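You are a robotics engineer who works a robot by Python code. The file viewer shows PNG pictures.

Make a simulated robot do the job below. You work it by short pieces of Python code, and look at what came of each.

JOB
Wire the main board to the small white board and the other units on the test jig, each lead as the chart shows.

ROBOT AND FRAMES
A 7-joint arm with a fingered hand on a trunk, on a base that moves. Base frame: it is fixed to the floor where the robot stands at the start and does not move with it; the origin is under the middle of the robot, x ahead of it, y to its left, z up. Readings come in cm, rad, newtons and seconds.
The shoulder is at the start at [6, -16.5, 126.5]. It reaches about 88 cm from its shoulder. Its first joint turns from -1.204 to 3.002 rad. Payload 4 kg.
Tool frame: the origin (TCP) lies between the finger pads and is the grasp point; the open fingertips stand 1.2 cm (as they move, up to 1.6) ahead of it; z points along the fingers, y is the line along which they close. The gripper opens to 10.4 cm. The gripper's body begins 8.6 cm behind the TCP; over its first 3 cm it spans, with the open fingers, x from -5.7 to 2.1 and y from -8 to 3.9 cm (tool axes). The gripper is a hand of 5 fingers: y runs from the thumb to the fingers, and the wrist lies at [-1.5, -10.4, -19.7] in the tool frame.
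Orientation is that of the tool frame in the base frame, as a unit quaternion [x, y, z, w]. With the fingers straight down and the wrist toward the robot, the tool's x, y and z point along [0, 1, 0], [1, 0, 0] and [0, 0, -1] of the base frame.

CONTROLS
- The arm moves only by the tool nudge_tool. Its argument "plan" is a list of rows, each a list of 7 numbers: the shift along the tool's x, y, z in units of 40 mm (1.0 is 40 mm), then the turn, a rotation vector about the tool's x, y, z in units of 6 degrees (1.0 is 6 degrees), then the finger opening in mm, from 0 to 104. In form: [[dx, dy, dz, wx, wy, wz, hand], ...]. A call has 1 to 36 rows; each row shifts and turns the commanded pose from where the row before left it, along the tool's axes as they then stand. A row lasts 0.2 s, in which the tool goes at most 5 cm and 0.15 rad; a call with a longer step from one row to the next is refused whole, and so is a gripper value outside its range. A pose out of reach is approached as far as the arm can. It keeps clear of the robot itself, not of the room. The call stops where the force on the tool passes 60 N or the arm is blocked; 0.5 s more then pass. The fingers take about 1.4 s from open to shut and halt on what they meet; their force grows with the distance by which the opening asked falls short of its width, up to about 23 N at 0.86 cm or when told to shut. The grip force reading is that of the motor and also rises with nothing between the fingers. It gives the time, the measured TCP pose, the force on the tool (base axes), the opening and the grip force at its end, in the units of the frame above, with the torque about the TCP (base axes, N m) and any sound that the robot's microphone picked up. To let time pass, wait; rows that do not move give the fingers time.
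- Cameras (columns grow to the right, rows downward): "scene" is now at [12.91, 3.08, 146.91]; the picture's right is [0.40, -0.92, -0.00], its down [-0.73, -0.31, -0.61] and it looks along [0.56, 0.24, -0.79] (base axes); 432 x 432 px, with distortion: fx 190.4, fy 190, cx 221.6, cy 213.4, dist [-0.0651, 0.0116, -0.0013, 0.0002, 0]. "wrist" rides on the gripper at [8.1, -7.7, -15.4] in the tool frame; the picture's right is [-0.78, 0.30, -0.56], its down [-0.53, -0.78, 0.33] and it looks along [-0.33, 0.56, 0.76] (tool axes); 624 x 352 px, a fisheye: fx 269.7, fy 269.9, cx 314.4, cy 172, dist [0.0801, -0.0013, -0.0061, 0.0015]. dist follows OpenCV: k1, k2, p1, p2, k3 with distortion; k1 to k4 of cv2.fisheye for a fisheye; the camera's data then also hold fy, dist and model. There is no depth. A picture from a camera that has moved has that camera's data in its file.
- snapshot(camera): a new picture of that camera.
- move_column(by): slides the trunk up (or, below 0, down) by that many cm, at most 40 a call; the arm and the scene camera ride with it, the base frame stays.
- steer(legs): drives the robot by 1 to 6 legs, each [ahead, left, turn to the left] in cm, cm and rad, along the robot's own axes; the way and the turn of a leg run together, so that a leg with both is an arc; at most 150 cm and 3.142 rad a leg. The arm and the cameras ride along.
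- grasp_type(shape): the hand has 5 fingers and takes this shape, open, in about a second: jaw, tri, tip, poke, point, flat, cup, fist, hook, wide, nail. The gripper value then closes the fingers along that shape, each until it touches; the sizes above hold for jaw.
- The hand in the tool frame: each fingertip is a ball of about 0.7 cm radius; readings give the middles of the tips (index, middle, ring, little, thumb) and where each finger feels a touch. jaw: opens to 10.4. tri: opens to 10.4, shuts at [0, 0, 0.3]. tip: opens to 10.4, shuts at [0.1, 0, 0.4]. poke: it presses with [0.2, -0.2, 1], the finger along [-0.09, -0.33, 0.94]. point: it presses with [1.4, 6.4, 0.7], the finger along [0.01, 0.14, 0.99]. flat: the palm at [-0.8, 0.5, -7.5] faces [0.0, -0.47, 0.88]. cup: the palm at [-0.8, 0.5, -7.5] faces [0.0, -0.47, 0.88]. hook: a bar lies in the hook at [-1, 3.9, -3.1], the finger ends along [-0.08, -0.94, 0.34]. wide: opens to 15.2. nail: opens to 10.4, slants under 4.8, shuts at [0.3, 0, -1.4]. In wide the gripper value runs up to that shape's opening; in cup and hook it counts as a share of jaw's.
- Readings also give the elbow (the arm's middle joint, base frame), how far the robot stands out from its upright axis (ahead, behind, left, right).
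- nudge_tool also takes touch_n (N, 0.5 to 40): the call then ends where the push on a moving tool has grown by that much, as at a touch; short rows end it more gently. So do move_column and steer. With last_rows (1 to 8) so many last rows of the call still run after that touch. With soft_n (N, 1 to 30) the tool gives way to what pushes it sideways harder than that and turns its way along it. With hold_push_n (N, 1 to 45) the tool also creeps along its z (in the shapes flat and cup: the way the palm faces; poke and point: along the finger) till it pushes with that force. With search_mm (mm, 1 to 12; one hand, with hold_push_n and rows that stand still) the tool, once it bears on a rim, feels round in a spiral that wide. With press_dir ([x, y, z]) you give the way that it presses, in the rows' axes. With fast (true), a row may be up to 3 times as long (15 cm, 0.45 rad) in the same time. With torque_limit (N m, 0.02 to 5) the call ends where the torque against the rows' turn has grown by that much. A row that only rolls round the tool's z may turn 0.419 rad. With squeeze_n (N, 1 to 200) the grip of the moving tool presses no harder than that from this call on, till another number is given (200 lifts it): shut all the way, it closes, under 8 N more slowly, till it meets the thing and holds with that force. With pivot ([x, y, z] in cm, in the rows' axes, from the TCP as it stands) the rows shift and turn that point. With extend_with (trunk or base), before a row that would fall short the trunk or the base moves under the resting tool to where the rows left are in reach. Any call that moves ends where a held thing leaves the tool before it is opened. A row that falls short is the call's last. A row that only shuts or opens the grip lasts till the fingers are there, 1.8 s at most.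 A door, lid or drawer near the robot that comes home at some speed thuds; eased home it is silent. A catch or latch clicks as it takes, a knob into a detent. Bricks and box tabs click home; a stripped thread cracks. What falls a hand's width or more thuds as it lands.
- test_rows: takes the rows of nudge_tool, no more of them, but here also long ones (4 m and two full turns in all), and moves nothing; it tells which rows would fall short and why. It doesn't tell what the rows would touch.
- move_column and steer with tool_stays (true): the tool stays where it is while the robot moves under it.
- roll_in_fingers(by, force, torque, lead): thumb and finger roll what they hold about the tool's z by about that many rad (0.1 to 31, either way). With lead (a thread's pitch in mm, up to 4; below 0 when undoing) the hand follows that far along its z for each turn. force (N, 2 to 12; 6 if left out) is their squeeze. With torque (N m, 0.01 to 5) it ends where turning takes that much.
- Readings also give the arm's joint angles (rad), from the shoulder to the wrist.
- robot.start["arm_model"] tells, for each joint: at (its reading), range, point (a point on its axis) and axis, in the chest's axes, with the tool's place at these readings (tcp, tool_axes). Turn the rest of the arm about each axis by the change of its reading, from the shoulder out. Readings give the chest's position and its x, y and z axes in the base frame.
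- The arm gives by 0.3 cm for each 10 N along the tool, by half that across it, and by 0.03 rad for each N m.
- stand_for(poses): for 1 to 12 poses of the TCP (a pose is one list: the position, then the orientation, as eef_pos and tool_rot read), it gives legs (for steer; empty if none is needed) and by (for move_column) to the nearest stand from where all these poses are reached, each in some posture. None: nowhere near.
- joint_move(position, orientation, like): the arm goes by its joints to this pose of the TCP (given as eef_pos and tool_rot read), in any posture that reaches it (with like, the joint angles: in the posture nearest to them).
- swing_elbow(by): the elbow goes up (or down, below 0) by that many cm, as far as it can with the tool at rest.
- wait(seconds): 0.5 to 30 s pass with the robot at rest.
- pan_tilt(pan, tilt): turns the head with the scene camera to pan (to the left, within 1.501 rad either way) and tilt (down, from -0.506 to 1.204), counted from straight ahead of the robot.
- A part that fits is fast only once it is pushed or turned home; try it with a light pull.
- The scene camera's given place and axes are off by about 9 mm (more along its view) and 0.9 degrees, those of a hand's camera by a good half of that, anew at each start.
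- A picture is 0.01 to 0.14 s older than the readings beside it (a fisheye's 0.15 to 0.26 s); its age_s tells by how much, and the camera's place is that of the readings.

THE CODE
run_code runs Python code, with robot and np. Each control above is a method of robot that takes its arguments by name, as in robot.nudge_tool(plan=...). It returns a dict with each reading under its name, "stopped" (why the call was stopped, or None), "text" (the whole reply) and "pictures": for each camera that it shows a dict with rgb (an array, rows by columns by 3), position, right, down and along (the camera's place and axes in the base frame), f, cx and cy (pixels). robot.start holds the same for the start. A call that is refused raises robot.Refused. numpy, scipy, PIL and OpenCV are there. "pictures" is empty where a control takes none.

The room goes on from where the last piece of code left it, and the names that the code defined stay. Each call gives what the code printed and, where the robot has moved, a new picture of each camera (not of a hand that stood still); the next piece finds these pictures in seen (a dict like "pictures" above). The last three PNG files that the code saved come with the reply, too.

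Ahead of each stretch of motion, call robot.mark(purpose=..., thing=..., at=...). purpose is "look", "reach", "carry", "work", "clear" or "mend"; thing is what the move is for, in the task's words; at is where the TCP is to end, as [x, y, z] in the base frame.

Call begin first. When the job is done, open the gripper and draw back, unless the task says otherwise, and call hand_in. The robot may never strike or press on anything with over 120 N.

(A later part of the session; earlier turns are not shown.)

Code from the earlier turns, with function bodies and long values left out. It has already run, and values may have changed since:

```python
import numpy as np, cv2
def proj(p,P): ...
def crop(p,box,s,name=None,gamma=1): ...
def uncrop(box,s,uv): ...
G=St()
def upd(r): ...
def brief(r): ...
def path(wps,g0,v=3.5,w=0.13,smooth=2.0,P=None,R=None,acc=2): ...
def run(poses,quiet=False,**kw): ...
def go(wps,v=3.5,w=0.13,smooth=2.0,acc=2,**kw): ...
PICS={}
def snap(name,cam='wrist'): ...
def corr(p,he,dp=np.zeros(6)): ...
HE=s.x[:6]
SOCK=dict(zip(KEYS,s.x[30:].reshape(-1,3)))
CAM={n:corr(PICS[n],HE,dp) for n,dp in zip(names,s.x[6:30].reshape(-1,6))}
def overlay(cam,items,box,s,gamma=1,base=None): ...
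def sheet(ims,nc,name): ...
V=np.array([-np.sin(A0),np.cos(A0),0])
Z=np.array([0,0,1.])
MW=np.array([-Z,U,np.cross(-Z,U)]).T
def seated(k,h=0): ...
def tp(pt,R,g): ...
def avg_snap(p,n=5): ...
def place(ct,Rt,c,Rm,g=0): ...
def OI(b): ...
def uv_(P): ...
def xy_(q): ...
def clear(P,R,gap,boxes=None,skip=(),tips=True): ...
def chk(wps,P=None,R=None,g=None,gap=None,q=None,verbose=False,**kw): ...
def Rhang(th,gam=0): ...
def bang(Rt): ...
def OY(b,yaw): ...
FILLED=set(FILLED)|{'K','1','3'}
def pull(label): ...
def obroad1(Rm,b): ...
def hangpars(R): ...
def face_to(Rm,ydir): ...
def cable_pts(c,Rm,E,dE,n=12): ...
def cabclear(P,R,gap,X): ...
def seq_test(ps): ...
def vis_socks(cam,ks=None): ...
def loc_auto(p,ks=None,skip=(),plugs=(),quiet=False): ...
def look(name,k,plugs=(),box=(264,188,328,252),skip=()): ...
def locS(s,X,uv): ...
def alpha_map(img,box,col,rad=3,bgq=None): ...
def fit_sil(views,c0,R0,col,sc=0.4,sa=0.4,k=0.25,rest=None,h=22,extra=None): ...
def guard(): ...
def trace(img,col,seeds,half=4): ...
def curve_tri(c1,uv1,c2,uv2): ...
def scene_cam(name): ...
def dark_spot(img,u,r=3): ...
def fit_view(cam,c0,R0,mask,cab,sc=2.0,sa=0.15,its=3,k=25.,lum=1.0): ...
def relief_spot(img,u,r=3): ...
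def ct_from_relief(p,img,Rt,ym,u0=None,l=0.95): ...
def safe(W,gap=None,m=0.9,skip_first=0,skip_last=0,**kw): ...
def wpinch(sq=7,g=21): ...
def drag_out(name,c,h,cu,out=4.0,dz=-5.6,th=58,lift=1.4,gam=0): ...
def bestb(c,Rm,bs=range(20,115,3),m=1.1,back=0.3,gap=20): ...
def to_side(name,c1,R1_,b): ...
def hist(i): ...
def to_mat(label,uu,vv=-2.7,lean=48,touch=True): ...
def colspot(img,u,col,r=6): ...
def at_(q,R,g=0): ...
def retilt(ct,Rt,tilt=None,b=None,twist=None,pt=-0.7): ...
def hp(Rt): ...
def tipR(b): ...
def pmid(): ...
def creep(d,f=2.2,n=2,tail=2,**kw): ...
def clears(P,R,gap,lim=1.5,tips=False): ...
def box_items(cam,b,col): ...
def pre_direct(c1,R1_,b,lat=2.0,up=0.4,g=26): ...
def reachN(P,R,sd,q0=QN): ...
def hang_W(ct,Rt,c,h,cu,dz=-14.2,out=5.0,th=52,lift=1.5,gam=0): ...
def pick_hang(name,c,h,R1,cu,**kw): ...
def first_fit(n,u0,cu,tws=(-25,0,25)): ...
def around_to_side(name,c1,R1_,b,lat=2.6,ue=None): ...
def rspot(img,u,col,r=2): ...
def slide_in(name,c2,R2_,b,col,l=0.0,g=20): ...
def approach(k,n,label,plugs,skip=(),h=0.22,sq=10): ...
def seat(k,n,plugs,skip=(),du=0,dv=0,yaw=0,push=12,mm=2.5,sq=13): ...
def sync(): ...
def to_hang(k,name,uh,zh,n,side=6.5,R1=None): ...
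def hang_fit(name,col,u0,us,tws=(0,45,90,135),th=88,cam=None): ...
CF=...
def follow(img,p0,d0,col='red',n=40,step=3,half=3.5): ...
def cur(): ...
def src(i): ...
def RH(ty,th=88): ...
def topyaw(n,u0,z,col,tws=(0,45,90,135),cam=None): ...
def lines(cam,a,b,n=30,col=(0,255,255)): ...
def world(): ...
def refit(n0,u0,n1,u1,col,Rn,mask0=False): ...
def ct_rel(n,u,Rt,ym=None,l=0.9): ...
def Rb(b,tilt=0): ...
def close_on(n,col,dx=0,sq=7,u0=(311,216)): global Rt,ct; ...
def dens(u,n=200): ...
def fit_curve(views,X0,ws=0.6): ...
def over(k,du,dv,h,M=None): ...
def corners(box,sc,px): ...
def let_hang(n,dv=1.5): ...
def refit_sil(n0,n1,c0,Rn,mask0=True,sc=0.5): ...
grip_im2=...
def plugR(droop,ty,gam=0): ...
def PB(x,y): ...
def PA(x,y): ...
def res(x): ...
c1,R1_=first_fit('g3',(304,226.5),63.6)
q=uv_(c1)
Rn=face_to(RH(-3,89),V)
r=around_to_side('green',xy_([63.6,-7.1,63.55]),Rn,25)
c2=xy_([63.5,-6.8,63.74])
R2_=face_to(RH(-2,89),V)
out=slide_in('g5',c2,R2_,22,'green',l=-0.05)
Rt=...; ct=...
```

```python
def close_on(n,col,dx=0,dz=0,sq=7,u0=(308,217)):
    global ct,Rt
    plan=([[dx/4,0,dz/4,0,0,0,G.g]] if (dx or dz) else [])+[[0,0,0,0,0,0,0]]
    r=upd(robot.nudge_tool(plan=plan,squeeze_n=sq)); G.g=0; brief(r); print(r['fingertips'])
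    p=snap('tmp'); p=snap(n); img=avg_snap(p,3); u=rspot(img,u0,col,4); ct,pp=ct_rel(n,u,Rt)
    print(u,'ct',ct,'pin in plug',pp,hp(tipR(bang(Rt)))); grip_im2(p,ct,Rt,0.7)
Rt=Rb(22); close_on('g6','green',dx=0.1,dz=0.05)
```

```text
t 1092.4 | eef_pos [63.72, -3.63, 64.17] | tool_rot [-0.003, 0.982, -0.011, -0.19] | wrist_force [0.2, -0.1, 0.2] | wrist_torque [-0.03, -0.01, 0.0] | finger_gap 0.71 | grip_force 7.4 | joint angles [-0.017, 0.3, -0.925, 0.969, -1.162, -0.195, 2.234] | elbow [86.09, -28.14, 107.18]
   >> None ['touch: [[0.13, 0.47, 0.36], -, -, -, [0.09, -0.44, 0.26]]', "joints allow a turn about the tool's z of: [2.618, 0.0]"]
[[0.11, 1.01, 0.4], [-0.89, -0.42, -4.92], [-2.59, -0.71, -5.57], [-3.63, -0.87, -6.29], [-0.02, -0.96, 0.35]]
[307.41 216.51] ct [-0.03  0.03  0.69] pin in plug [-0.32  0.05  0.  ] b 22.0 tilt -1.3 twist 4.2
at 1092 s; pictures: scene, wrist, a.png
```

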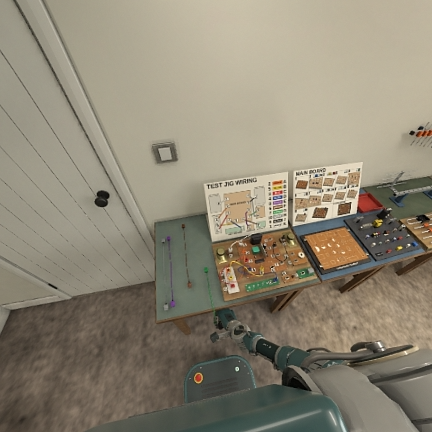

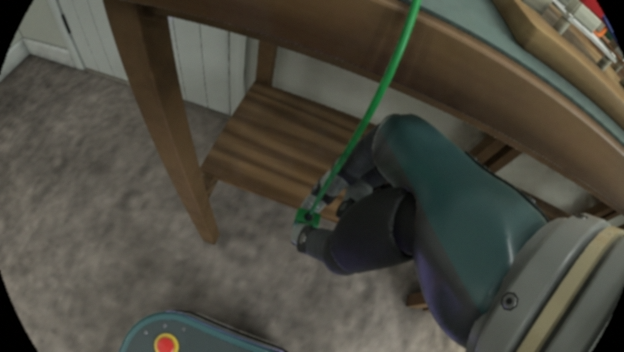

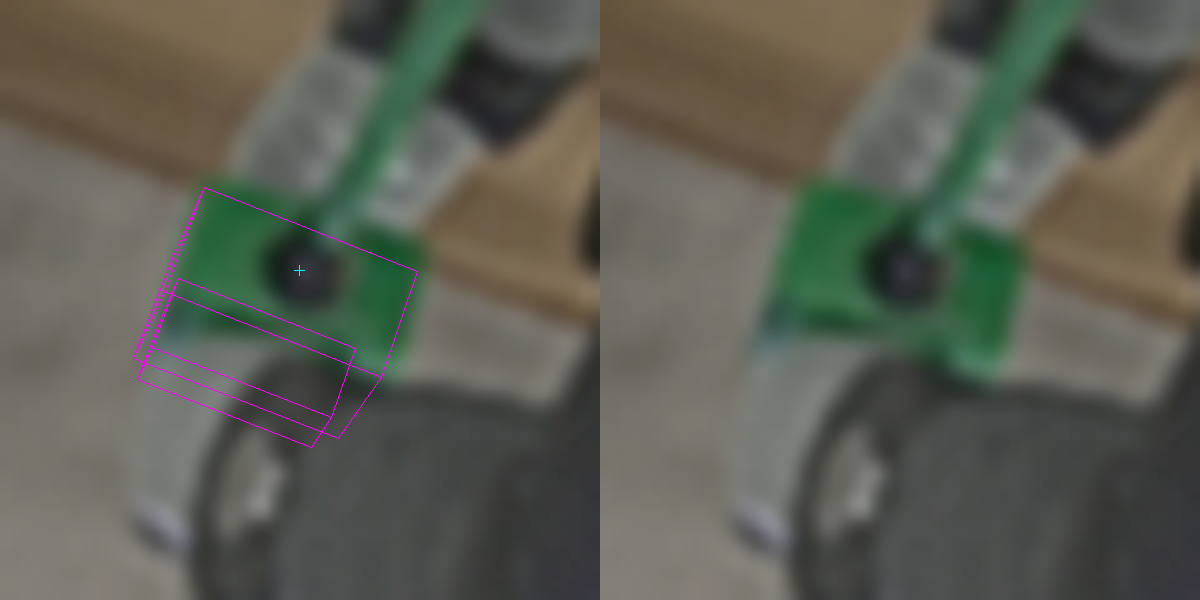

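```python
k='7'; sync(); Rt=retilt(ct,Rt,tilt=-2,twist=6)[1]; ct=np.array([-0.04,0.02,0.66])
def lift_path(u0,uend):
    for top,mid in (((u0-2,-16,102),(-18.5,97)),((u0-2,-15,101),(-18,95)),((u0-2,-14,100),(-17.5,93)),((u0-2,-14,97),(-17,92))):
        W=[(G.P-3*V+0.6*Z,G.R,0),(xy_([u0,-13,78]),OI(28),0),(xy_(top),OI(33),0),(xy_([max(u0+12,74),mid[0],mid[1]]),OI(33),0),(xy_([92,mid[0],mid[1]-3]),OI(33),0),at_([uend,-10.5,89],OI(30))]
        ps=safe(W,gap=7,v=3.0,m=1.0,acc=3); chk(W,gap=7)
        if ps: return ps
ps=lift_path(63.6,97.8)
if ps:
    robot.mark(purpose="carry",thing="green lead, near plug, to socket 7",at=place(ct,Rt,seated(k,1.4),MW)[0].tolist())
    r=run(ps,touch_n=8); print(r['fingertips']); r=upd(robot.wait(seconds=1.0)); p=snap('tmp'); p=snap('g7'); s=snap('sg7','scene'); sheet([crop(p,(200,100,400,330),4,gamma=0.7),crop(s,(200,240,340,360),7,gamma=0.7)],2,'b.png')
```

```text
rows 31 clear [1.35, 1.69, 1.86, 2.46, 3.19, 3.9, 4.92, 6.83, 9, 9, 9, 9, 9, 9, 9, 9, 9, 9, 9, 9, 9, 9, 9, 9, 9, 9, 9, 9, 9, 9, 9] would fall short: row 16 (row 16: joint 4 at its end (1 is at the shoulder); short by 1.0 cm and 0.0 rad; another posture of the arm reaches the last pose; with extend_with the robot looks for a place NOT RUN
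rows 26 clear [1.47, 1.55, 2.33, 3.19, 4.01, 5.47, 7.98, 9, 9, 9, 9, 9, 9, 9, 9, 9, 9, 9, 9, 9, 9, 9, 9, 9, 9, 9] min (1.47, 'slab', [0.8, 2.0, -8.0]) arm (9.0, 'slab') ik 7.12 margin 0.05 q [ 1.39  1.59 -2.52  1.9  -1.2  -0.16  2.95]
rows 31 clear [1.34, 1.69, 1.86, 2.42, 3.15, 3.83, 4.73, 6.49, 8.66, 9, 9, 9, 9, 9, 9, 9, 9, 9, 9, 9, 9, 9, 9, 9, 9, 9, 9, 9, 9, 9, 9] every row is in reach OK
rows 26 clear [1.47, 1.55, 2.3, 3.15, 3.94, 5.22, 7.56, 9, 9, 9, 9, 9, 9, 9, 9, 9, 9, 9, 9, 9, 9, 9, 9, 9, 9, 9] min (1.47, 'slab', [0.8, 2.0, -8.0]) arm (9.0, 'slab') ik 2.19 margin 0.05 q [-0.76  0.88  0.25  1.59 -1.16  0.65  2.41]
t 1127.1 | eef_pos [98.35, -5.87, 89.6] | tool_rot [-0.028, 0.966, -0.004, -0.258] | wrist_force [-1.2, -0.3, 0.4] | wrist_torque [-0.01, -0.01, 0.0] | finger_gap 0.7 | grip_force 7.2 | joint angles [-0.773, 0.88, 0.26, 1.609, 1.983, -0.648, -0.737] | elbow [104.27, -42.28, 124.03]
   >> None ['touch: [[0.08, 0.57, 0.38], -, -, -, [-0.04, -0.42, 0.32]]', "joints allow a turn about the tool's z of: [0.349, -2.443]"]
   err [-0.13  0.03  0.01] [ 0.39 -0.08  0.52]
[[0.11, 1.01, 0.4], [-0.77, -0.18, -5.91], [-2.52, -0.48, -6.57], [-3.73, -0.51, -6.92], [-0.02, -0.96, 0.35]]
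at 1128 s; pictures: scene, wrist, b.png
```

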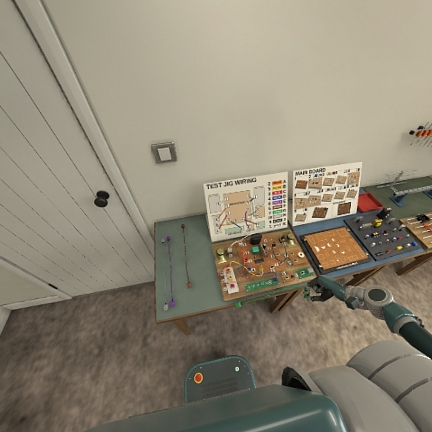

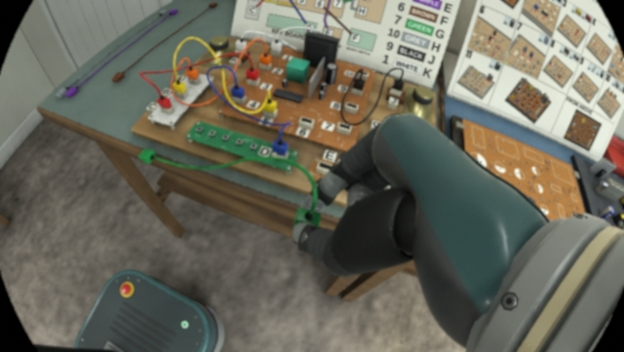

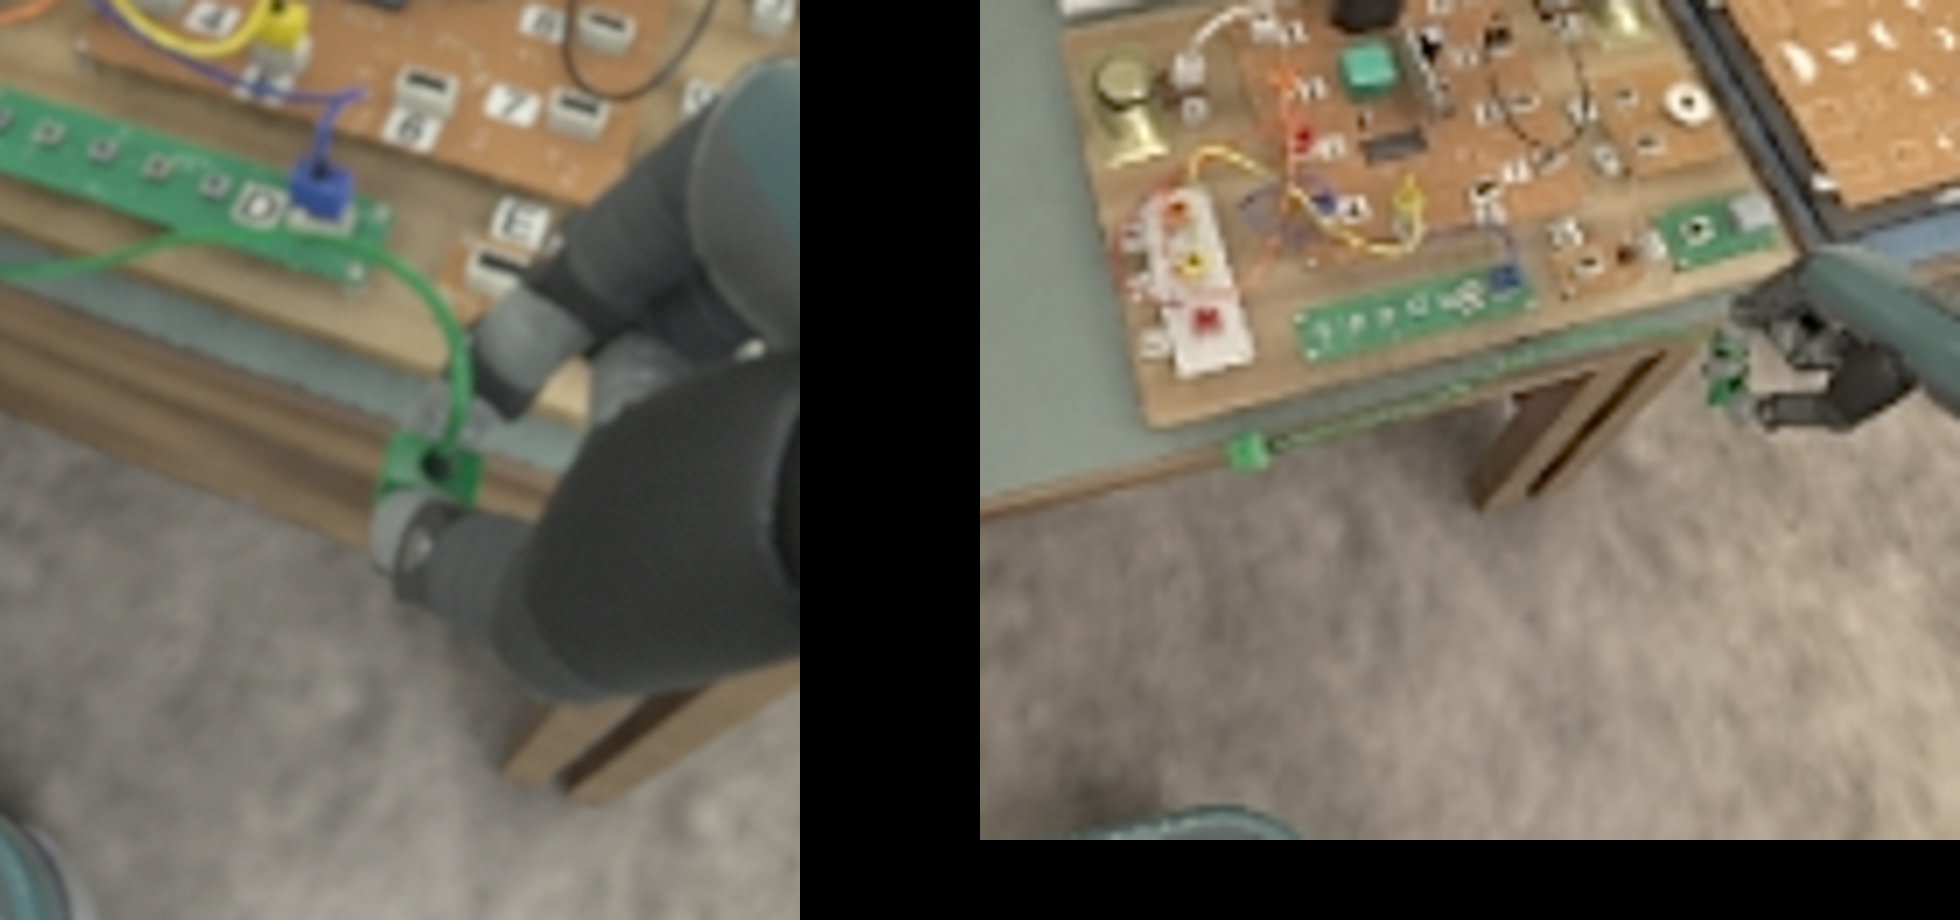

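```python
cg7=loc_auto(PICS['g7'],skip=['7'],plugs=['purple']); cg0=loc_auto(PICS['g0'],skip=['7']); sg0=scene_cam('sg7')
def follow_dark(img,p0,d0,n=40,step=3,half=3):
    CF['dark']=lambda I:-I.sum(2)/3; return follow(img,p0,d0,'dark',n,step,half)
u7=follow_dark(PICS['g7']['rgb'],(344,97),(-0.3,1),n=26,step=3); u0_=follow_dark(PICS['g0']['rgb'],(238,292),(-0.4,1),n=20); u0b=follow_dark(PICS['g0']['rgb'],(284,278),(-1,0.8),n=28)
u19=follow_dark(PICS['k19']['rgb'],(183,235),(-0.4,1),n=38); u19b=follow_dark(PICS['k19']['rgb'],(275,200),(-1,0.7),n=58)
us=uncrop((200,240,340,360),7,[(512,75),(520,110),(540,140),(562,152),(590,143),(605,110),(603,60),(592,25)])
X0=np.array([xy_(q) for q in [[97.8,16.6,83],[97.5,16.2,84.3],[97,14,83.8],[96.7,11.5,82.7],[97.2,8.8,82],[99.3,8.2,82],[101,10.5,82.7],[101.7,14,84],[102.3,17.5,85],[103.5,19.4,84.6],[103.9,19.6,83]]])
XK,cst=fit_curve([(cg7,u7,1),(cg0,u0_,1),(cg0,u0b,1),(CAM['k19'],u19,1),(CAM['k19'],u19b,1),(sg0,dens(us,15),1)],X0,ws=0.4); print(cst); print((uv_(XK)).round(1)[8:30])
sheet([overlay(cg7,[((0,255,255),[q]) for q in proj(cg7,XK)],(310,55,420,150),7,0.8),overlay(cg0,[((0,255,255),[q]) for q in proj(cg0,XK)],(205,257,315,352),7,0.8)],2,'a.png')
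```

```text
loc d [ 0.01 -0.13 -0.1 ] {'purple': 0.1}
loc d [0. 0. 0.] None
scene shift [-0.4 -0.4]
44.6389071033311
[[ 96.2  14.   80.8]
 [ 96.2  13.4  80.6]
 [ 96.2  12.8  80.4]
 [ 96.3  12.2  80.3]
 [ 96.4  11.5  80.2]
 [ 96.6  10.7  80.2]
 [ 96.9  10.   80.1]
 [ 97.3   9.3  80.2]
 [ 97.7   8.6  80.3]
 [ 98.3   8.1  80.4]
 [ 98.8   7.8  80.6]
 [ 99.3   7.8  80.9]
 [ 99.8   8.1  81.3]
 [100.2   8.7  81.9]
 [100.4   9.5  82.5]
 [100.6  10.4  83. ]
 [100.7  11.3  83.5]
 [100.8  12.2  83.7]
 [100.8  13.   83.9]
 [100.8  13.8  84. ]
 [100.8  14.7  84. ]
 [100.8  15.6  84. ]]
at 1128 s; pictures: a.png
```

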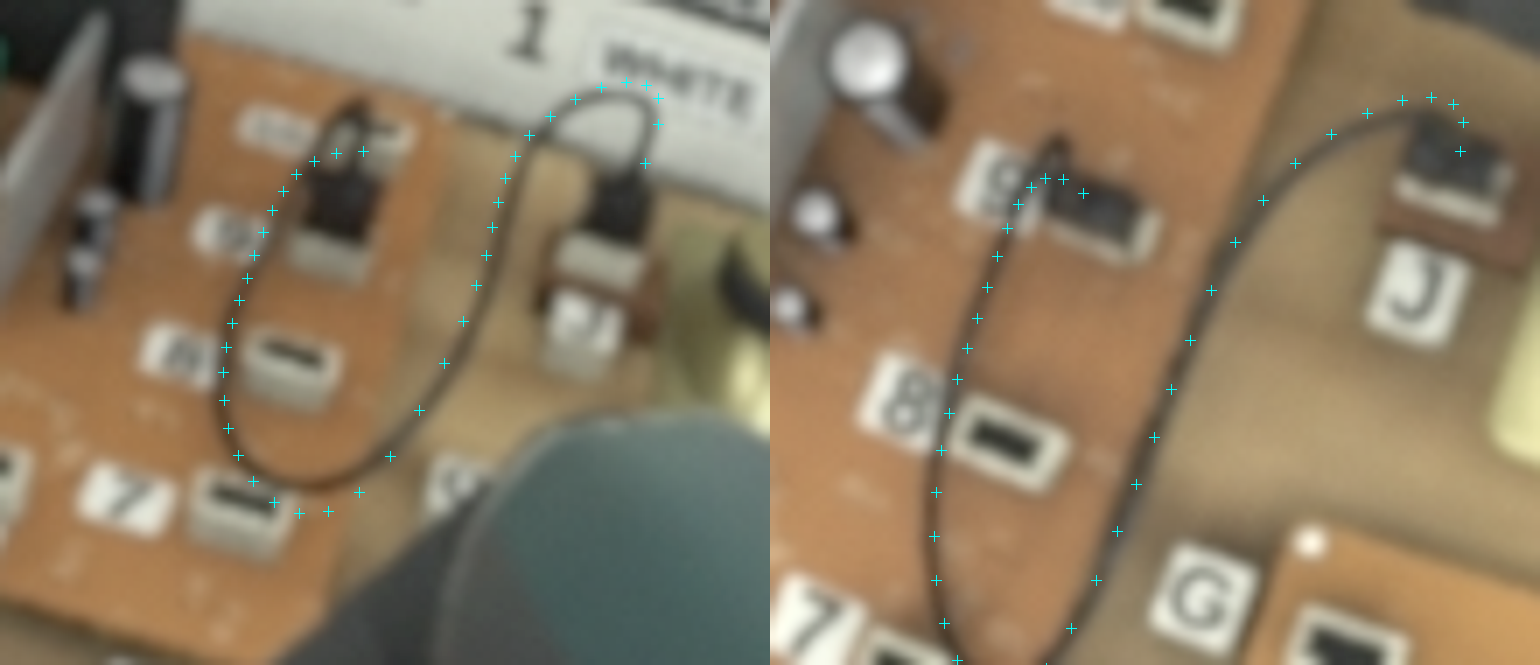

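```python
sync(); W=[at_([98,-18.5,92],OI(30)),at_([98.5,-13,90],OI(30)),at_([98,-9.5,89],OI(30))]; ps=safe(W,gap=7,v=1.5,acc=2,smooth=0.8)
if ps:
    r=run(ps,touch_n=5); r=upd(robot.wait(seconds=1.0)); p=snap('tmp'); p=snap('g8'); s=snap('sg8','scene'); sheet([crop(p,(200,120,400,330),4,gamma=0.7),crop(s,(220,240,340,360),7,gamma=0.7)],2,'b.png')
```

```text
rows 15 clear [9, 9, 9, 9, 9, 9, 9, 9, 9, 9, 9, 9, 9, 9, 9] every row is in reach OK
t 1135.6 | eef_pos [98.8, -4.89, 89.55] | tool_rot [-0.022, 0.966, -0.007, -0.259] | wrist_force [-0.4, 0.0, 0.7] | wrist_torque [-0.02, -0.04, -0.03] | finger_gap 0.65 | grip_force 7.3 | joint angles [-0.698, 0.806, 0.302, 1.588, 1.845, -0.74, -0.656] | elbow [103.06, -42.24, 121.0]
   >> None ['touch: [[0.11, 0.39, 0.4], -, -, -, [0.08, -0.36, 0.31]]', "joints allow a turn about the tool's z of: [0.175, -2.443]"]
   err [ 0.17  0.   -0.04] [-0.12  0.01 -0.05]
at 1137 s; pictures: scene, wrist, b.png
```

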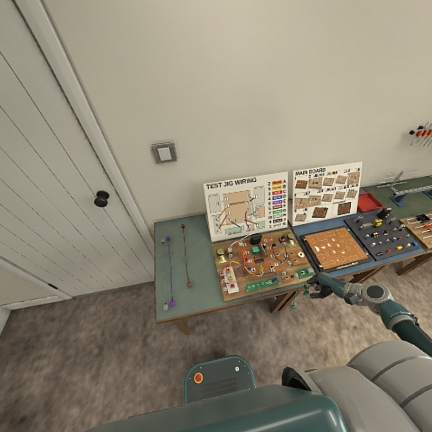

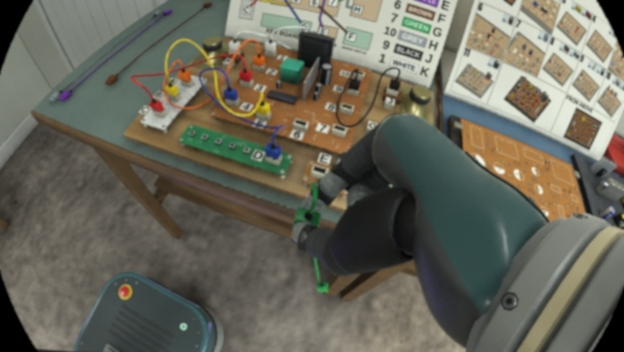

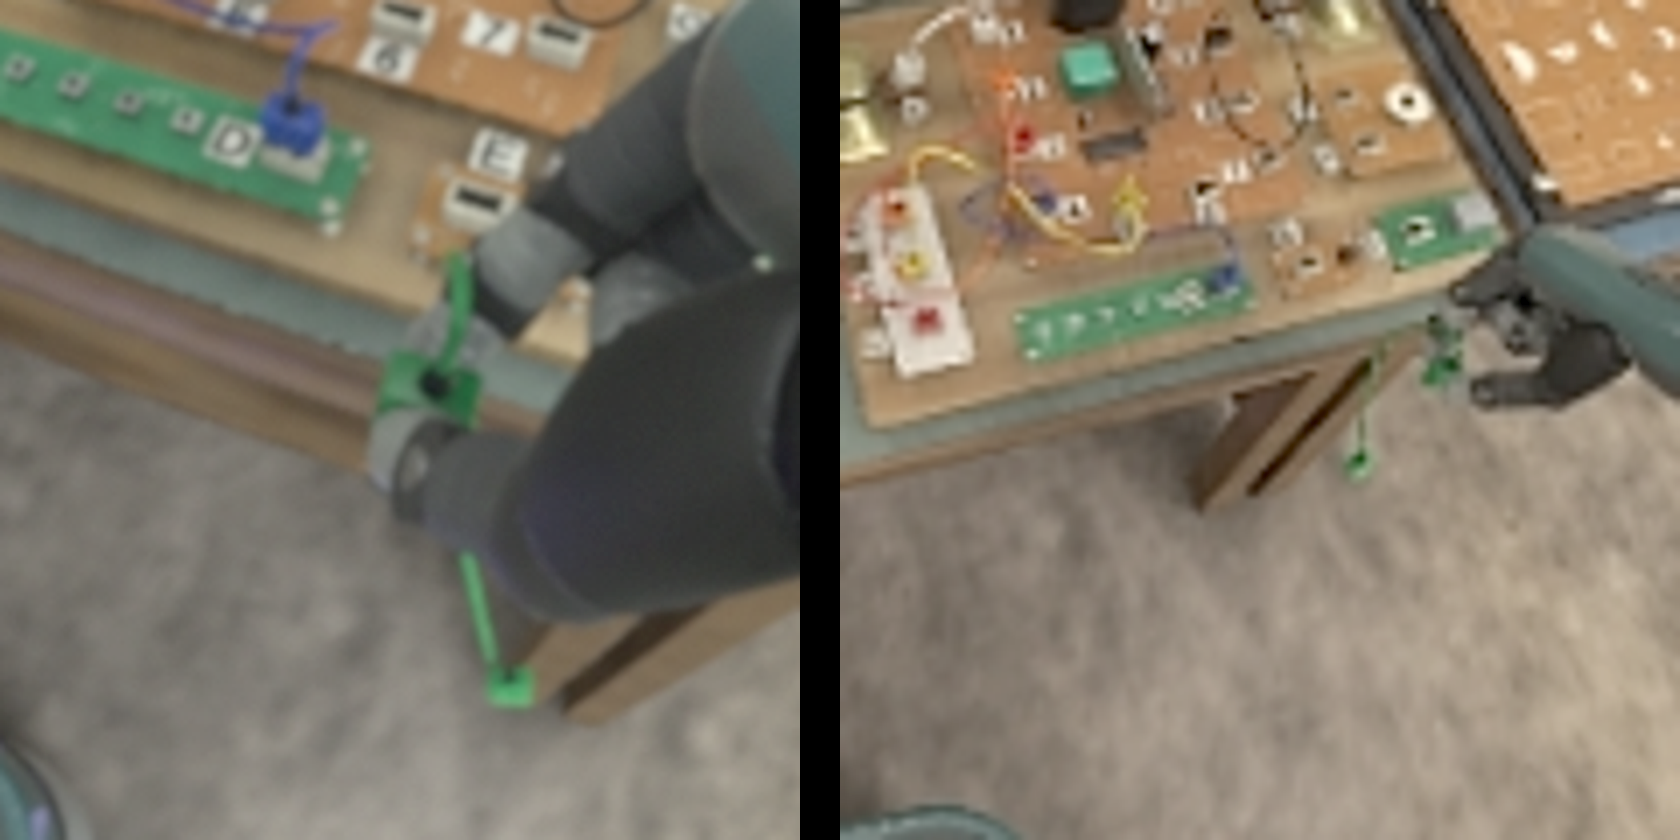

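```python
hv=place(ct,Rt,seated(k,0.71+0.6),MW); RA=hv[1]
for b in (18,22,26,30): print(b,clears(*tp(SOCK['G']+0.9*Z,OI(b),7),lim=2))
W=[at_([105,-8,88.5],OI(28)),at_([106.3,-1,87.3],OI(26)),at_([105,2.5,86.5],RA),at_([100.5,6,85],RA),at_([98.1,7.2,84.0],RA),hv]
ps=safe(W,gap=7,v=1.8,acc=3,m=0.9,smooth=1.5); chk(W,gap=7)
if ps:
    r=run(ps,touch_n=5); print(r['fingertips']); p=snap('tmp'); p=look('g9',k,plugs=[],box=(264,184,344,264)); s=snap('sg9','scene'); crop(s,(250,250,330,330),10,'b.png',gamma=0.7)
```

```text
18 {'cyl': (1.28, [0.0, -2.3, -1.6]), 'SG': (1.91, [0.0, -2.1, -1.2]), 'SH': (1.7, [0.0, -2.1, -1.2])}
22 {'cyl': (1.14, [0.0, -2.3, -1.6]), 'SG': (1.87, [0.0, -2.1, -1.2]), 'SH': (1.66, [0.0, -2.1, -1.2])}
26 {'cyl': (1.01, [0.0, -2.3, -1.6]), 'SG': (1.83, [0.0, -2.1, -1.2]), 'SH': (1.62, [0.0, -2.1, -1.2])}
30 {'cyl': (0.87, [0.0, -2.3, -1.6]), 'neigh': (1.88, [-4.4, 1.6, -4.7]), 'SG': (1.79, [0.0, -2.1, -1.2]), 'SH': (1.57, [0.0, -2.1, -1.2])}
rows 19 clear [9, 9, 9, 9, 8.4, 7.35, 6.15, 5.16, 4.57, 4.15, 3.85, 3.78, 4.1, 4.12, 4.07, 3.08, 2.3, 1.7, 1.42] every row is in reach OK
rows 10 clear [9, 9, 7.7, 5.61, 4.44, 3.85, 4.26, 3.44, 2.14, 1.42] min (1.42, 'S7', [0.0, -1.2, 0.4]) arm (13.7, 'switch') ik 0.0 margin 0.48 q [-0.05  0.73 -0.13  1.22  1.46 -0.59 -0.41]
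t 1151.7 | eef_pos [97.74, 12.07, 83.75] | tool_rot [0.027, 0.981, 0.022, -0.19] | wrist_force [0.0, 0.4, 0.3] | wrist_torque [0.01, -0.03, 0.01] | finger_gap 0.65 | grip_force 7.4 | joint angles [-0.052, 0.754, -0.159, 1.237, 1.464, -0.567, -0.379] | elbow [100.61, -27.89, 115.16]
   >> None ['touch: [[0.08, 0.55, 0.43], -, -, -, [0.12, -0.46, 0.26]]', "joints allow a turn about the tool's z of: [0.0, -1.047]"]
   err [ 0.13  0.   -0.03] [-0.11 -0.01 -0.21]
[[0.11, 1.01, 0.4], [-0.77, -0.18, -5.91], [-2.52, -0.48, -6.57], [-3.73, -0.51, -6.92], [-0.02, -0.96, 0.35]]
loc d [ 0.06  0.05 -0.04] {'6': 0.2, '10': 0.1, 'E': 0.1}
nose [ 0.15 -0.04  0.54] pinch over socket [ 0.14 -0.02  2.27]
at 1152 s; pictures: scene, wrist, a.png, b.png
```

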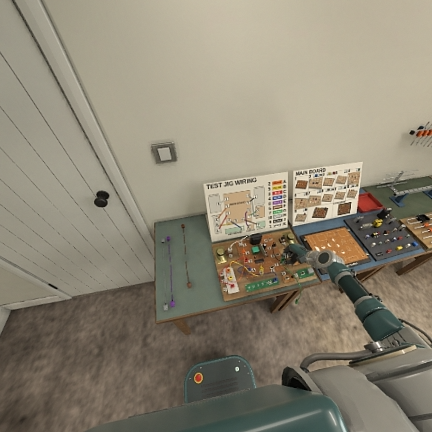

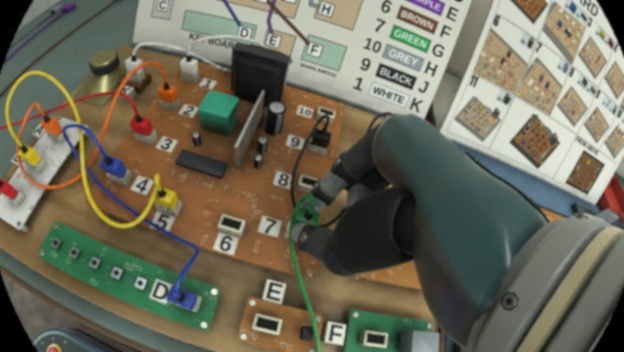

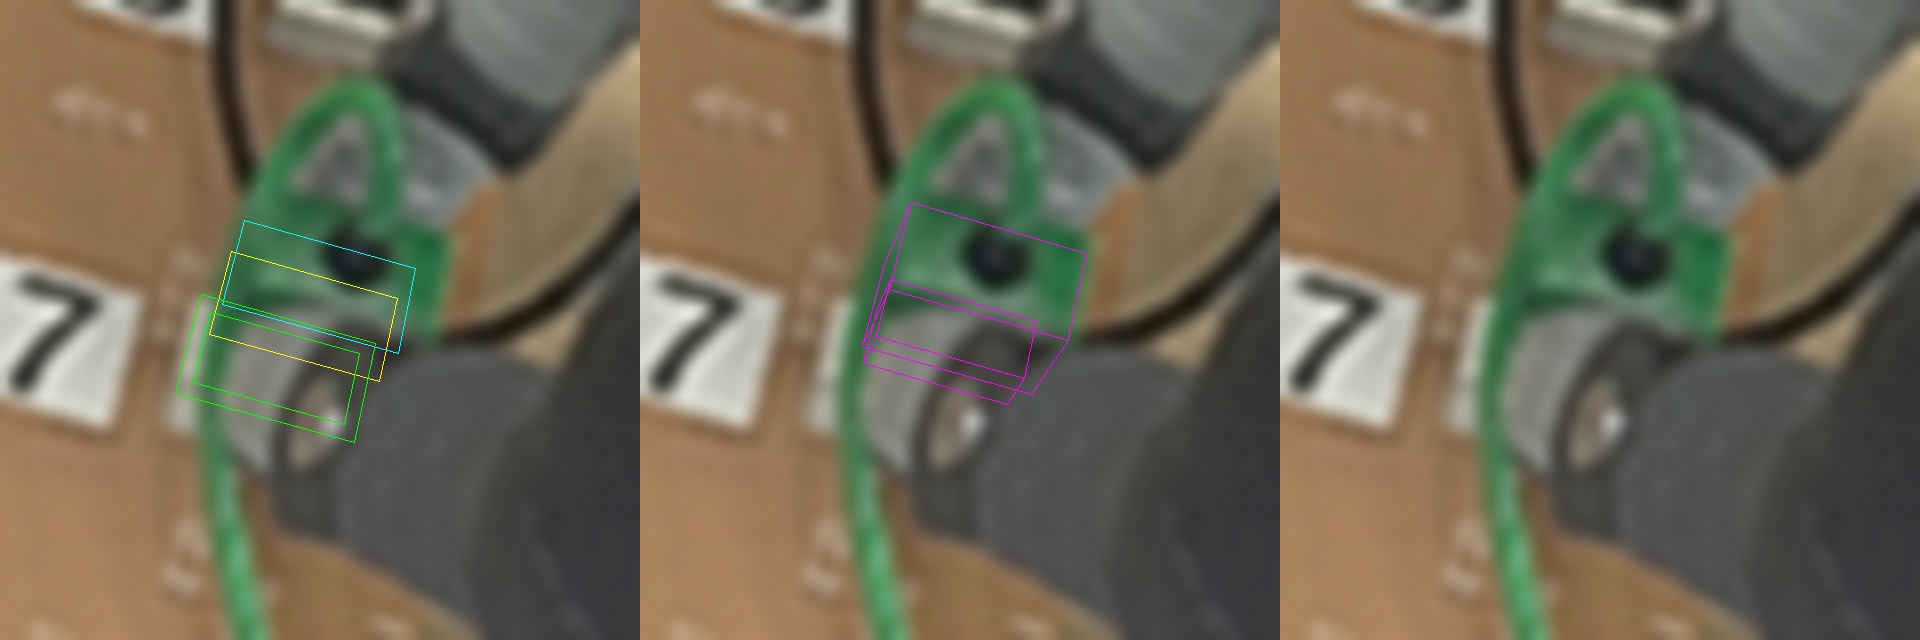

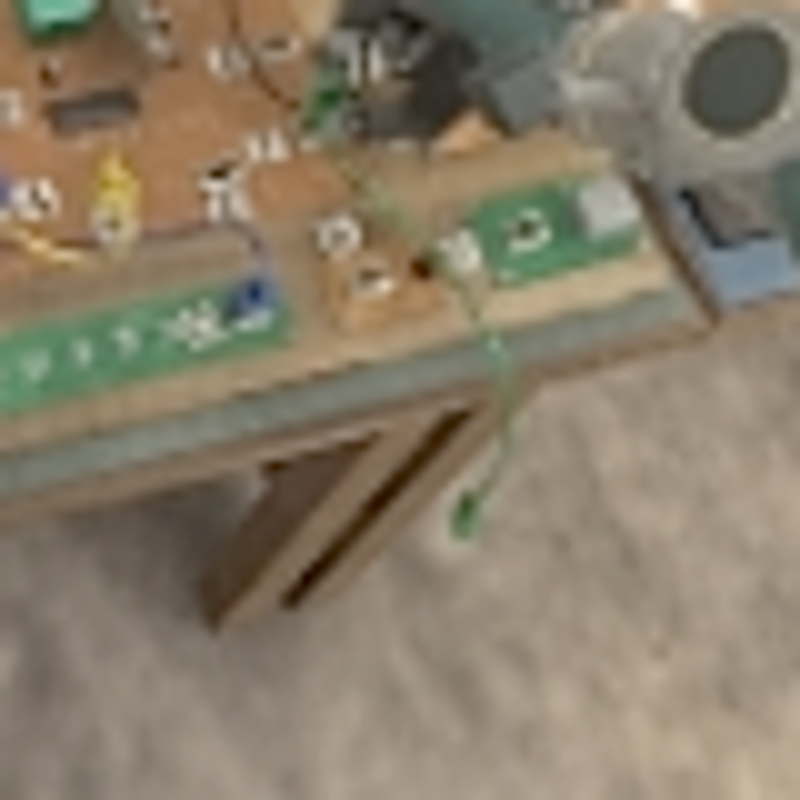

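```python
import inspect
approach(k,'g10',"green lead, plug into socket 7",[],h=0.22)
```

```text
t 1152.4 | eef_pos [97.43, 12.14, 83.42] | tool_rot [0.023, 0.981, 0.024, -0.19] | wrist_force [0.2, -0.5, -0.5] | wrist_torque [0.01, -0.02, 0.03] | finger_gap 0.67 | grip_force 10.1 | joint angles [-0.049, 0.744, -0.155, 1.223, 1.484, -0.569, -0.419] | elbow [100.62, -27.92, 114.97]
   >> None ['touch: [[0.15, 0.46, 0.31], -, -, -, [-0.01, -0.4, 0.28]]', "joints allow a turn about the tool's z of: [0.0, -1.047]"]
   err [-0.18  0.07  0.02] [ 0.2  -0.03  0.2 ]
[[0.11, 1.01, 0.4], [-0.77, -0.18, -5.91], [-2.52, -0.48, -6.57], [-3.73, -0.51, -6.92], [0.05, -0.9, 0.21]]
loc d [ 0.17  0.04 -0.03] {'6': 0.1, 'E': 0.1}
nose [ 0.08 -0.02  0.31] pinch over socket [ 0.12 -0.03  2.08]
at 1152 s; pictures: scene, wrist, a.png
```

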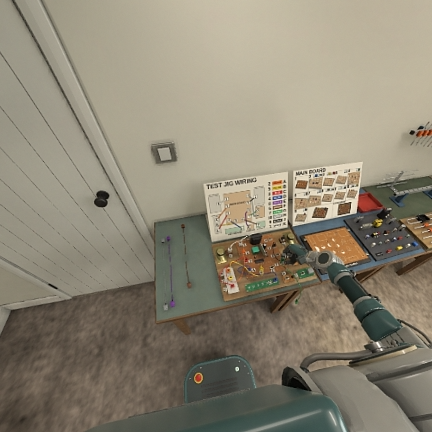

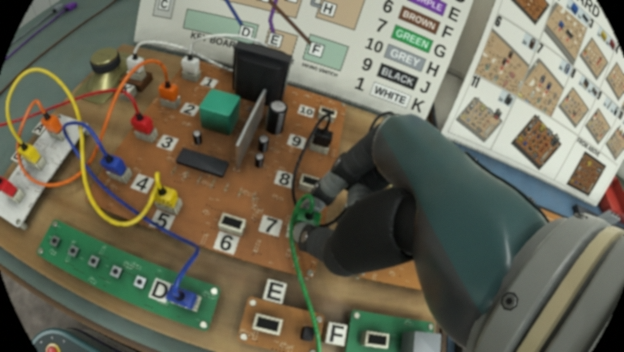

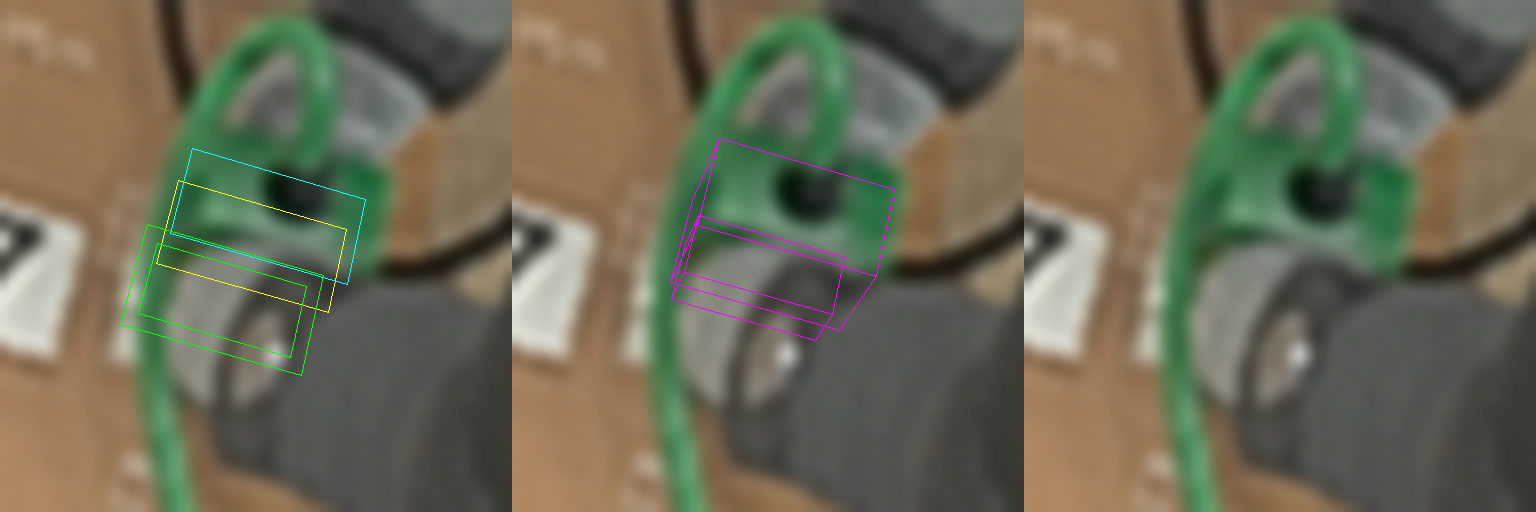

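```python
ok=seat(k,'g11',[],du=-0.08,dv=0.02,yaw=0); print(ok)
```

```text
down [97.43, 12.06, 82.77] [-0.5, -0.3, 2.7] False
t 1158.5 | eef_pos [97.4, 12.06, 82.18] | tool_rot [0.023, 0.981, 0.025, -0.192] | wrist_force [-0.1, -0.7, 3.5] | wrist_torque [0.0, 0.01, 0.02] | finger_gap 0.67 | grip_force 12.6 | joint angles [-0.028, 0.709, -0.15, 1.162, 1.511, -0.572, -0.492] | elbow [99.24, -27.51, 113.71]
   >> stopped in row 6: it sank and bears again, or is held from two sides; the commanded pose is now the measured one ['mean force: [-0.31, -0.78, 5.97]', 'touch: [[0.02, 0.46, 0.33], -, -, -, [-0.02, -0.36, 0.27]]', "joints allow a turn about the tool's z of: [0.0, -0.873]", 'the tool went since the first touch: [-0.01, 0.01, -0.6]', 'heard: snap', 'stopped in row 6: it sank and bears again, or is held from two sides; the commanded pose is now the measured one']
[[0.12, 0.87, 0.32], [-0.77, -0.18, -5.91], [-2.52, -0.48, -6.57], [-3.73, -0.51, -6.92], [-0.07, -1.02, 0.29]]
loc d [ 0.15 -0.07 -0.07] {'6': 0.0, 'E': 0.0}
nose [-0.05  0.06 -1.14] pinch over socket [0.06 0.05 0.6 ]
True
at 1158 s; pictures: scene, wrist, a.png
```

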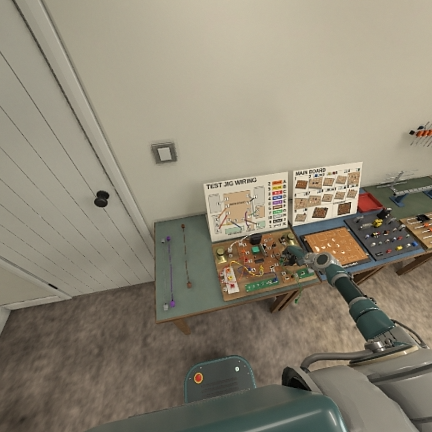

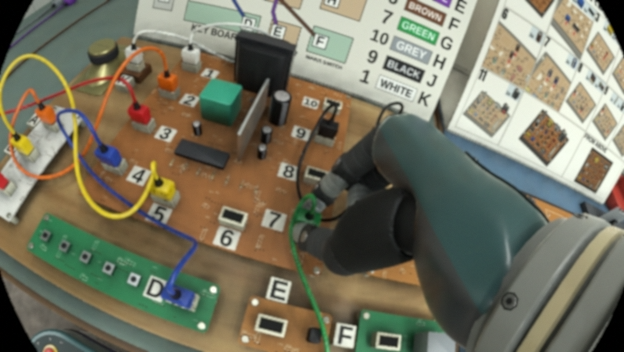

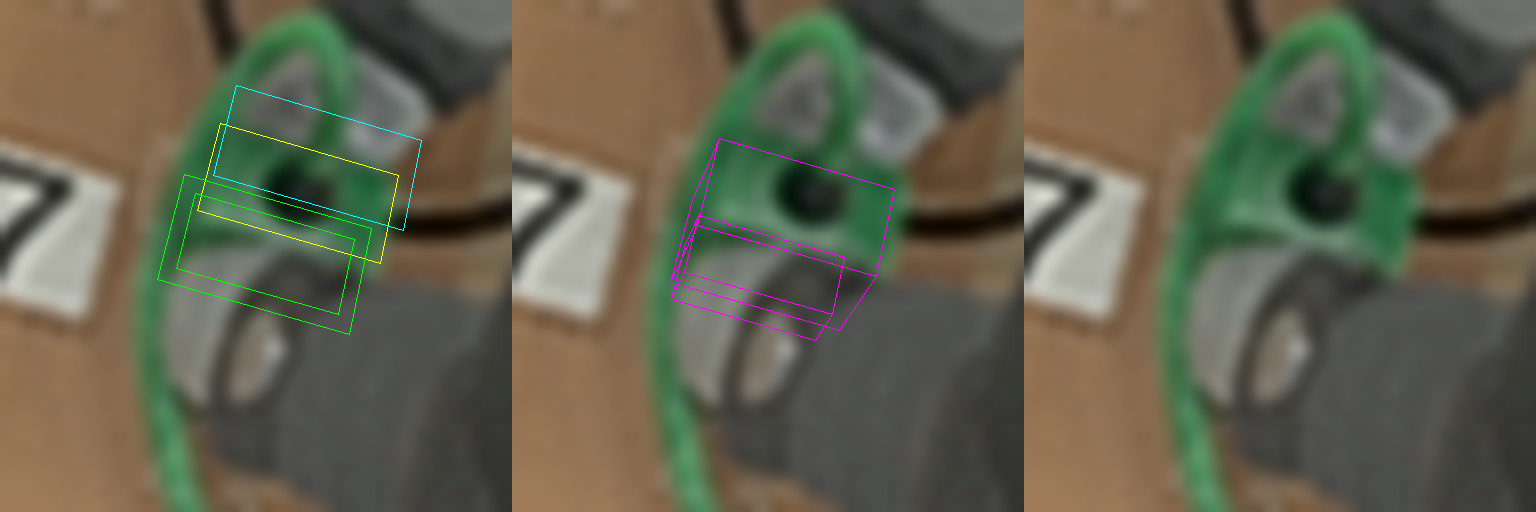

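```python
FILLED.add('7'); sync(); r=pull("green lead, plug in socket 7")
p=snap('tmp'); p=snap('g12'); s=scene_cam('sg12')
sheet([crop(p,(260,170,360,270),8,gamma=0.8),crop(s,(250,230,350,330),8,gamma=0.7)],2,'a.png')
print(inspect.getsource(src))
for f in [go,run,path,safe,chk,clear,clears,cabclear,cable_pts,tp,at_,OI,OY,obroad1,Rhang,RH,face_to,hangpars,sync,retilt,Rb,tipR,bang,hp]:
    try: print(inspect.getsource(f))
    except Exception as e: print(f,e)
```

```text
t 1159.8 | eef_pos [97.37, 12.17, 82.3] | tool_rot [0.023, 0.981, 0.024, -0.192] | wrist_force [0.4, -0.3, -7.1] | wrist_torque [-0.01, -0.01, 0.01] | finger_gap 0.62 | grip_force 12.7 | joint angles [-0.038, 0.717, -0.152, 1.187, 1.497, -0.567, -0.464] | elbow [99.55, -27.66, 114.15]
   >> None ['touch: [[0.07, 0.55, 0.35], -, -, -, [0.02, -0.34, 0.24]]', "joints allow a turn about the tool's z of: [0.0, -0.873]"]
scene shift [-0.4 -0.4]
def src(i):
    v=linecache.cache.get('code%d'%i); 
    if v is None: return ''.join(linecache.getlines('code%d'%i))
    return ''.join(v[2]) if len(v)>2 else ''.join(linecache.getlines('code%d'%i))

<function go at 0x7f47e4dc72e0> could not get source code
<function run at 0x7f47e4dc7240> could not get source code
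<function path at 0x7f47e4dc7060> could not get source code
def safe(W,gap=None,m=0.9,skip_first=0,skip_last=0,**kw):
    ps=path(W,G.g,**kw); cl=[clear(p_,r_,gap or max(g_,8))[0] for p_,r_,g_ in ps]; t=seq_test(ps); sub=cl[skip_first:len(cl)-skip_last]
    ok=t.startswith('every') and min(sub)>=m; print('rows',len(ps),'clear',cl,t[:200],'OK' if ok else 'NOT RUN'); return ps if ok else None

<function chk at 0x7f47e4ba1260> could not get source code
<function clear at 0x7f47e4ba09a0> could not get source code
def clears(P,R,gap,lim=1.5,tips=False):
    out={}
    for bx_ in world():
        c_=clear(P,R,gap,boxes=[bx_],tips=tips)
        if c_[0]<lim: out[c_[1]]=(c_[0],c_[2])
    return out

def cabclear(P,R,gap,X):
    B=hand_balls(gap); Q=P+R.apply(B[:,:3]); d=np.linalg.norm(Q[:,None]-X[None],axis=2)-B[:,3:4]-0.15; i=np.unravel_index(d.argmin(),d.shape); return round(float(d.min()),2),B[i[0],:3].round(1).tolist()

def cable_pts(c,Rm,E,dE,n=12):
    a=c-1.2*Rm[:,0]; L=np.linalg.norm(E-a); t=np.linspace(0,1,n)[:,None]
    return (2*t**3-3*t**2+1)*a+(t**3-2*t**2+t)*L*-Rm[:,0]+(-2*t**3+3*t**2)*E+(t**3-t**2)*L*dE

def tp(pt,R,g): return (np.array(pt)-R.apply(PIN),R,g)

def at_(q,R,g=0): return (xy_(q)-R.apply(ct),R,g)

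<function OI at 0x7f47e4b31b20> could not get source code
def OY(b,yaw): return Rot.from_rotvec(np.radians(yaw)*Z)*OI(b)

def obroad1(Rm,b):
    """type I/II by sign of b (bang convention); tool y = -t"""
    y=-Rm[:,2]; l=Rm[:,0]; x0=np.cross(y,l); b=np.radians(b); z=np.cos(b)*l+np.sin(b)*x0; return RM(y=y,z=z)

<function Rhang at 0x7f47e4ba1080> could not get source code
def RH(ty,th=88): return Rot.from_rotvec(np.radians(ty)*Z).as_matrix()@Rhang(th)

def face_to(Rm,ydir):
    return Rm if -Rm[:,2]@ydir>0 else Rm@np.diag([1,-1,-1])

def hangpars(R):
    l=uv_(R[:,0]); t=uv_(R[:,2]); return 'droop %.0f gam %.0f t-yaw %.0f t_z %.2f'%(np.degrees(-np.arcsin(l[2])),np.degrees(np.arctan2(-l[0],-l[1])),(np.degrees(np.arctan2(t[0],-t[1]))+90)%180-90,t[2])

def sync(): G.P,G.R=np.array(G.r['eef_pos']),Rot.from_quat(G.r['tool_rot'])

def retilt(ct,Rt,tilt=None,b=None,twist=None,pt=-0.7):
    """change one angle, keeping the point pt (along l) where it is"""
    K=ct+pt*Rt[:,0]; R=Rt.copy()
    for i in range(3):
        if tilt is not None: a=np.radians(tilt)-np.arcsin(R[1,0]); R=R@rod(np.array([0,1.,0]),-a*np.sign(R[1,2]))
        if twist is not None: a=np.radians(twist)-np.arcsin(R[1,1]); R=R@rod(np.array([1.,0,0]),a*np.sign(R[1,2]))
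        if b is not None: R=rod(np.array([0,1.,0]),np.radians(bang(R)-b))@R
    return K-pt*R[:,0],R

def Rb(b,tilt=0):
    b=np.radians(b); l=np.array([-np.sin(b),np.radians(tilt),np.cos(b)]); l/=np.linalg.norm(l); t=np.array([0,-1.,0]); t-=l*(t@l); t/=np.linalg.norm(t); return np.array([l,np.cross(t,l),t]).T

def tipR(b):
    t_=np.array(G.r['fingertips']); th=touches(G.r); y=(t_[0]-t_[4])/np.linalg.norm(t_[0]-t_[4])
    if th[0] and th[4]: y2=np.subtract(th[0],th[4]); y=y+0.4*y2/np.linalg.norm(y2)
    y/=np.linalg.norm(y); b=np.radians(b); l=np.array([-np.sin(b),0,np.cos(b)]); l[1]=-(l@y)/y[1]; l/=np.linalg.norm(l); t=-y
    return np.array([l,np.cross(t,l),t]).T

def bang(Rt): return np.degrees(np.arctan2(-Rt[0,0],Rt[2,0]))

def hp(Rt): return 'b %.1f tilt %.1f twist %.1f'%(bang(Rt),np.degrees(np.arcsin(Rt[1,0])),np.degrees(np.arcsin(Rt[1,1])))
at 1160 s; pictures: scene, wrist, a.png
```

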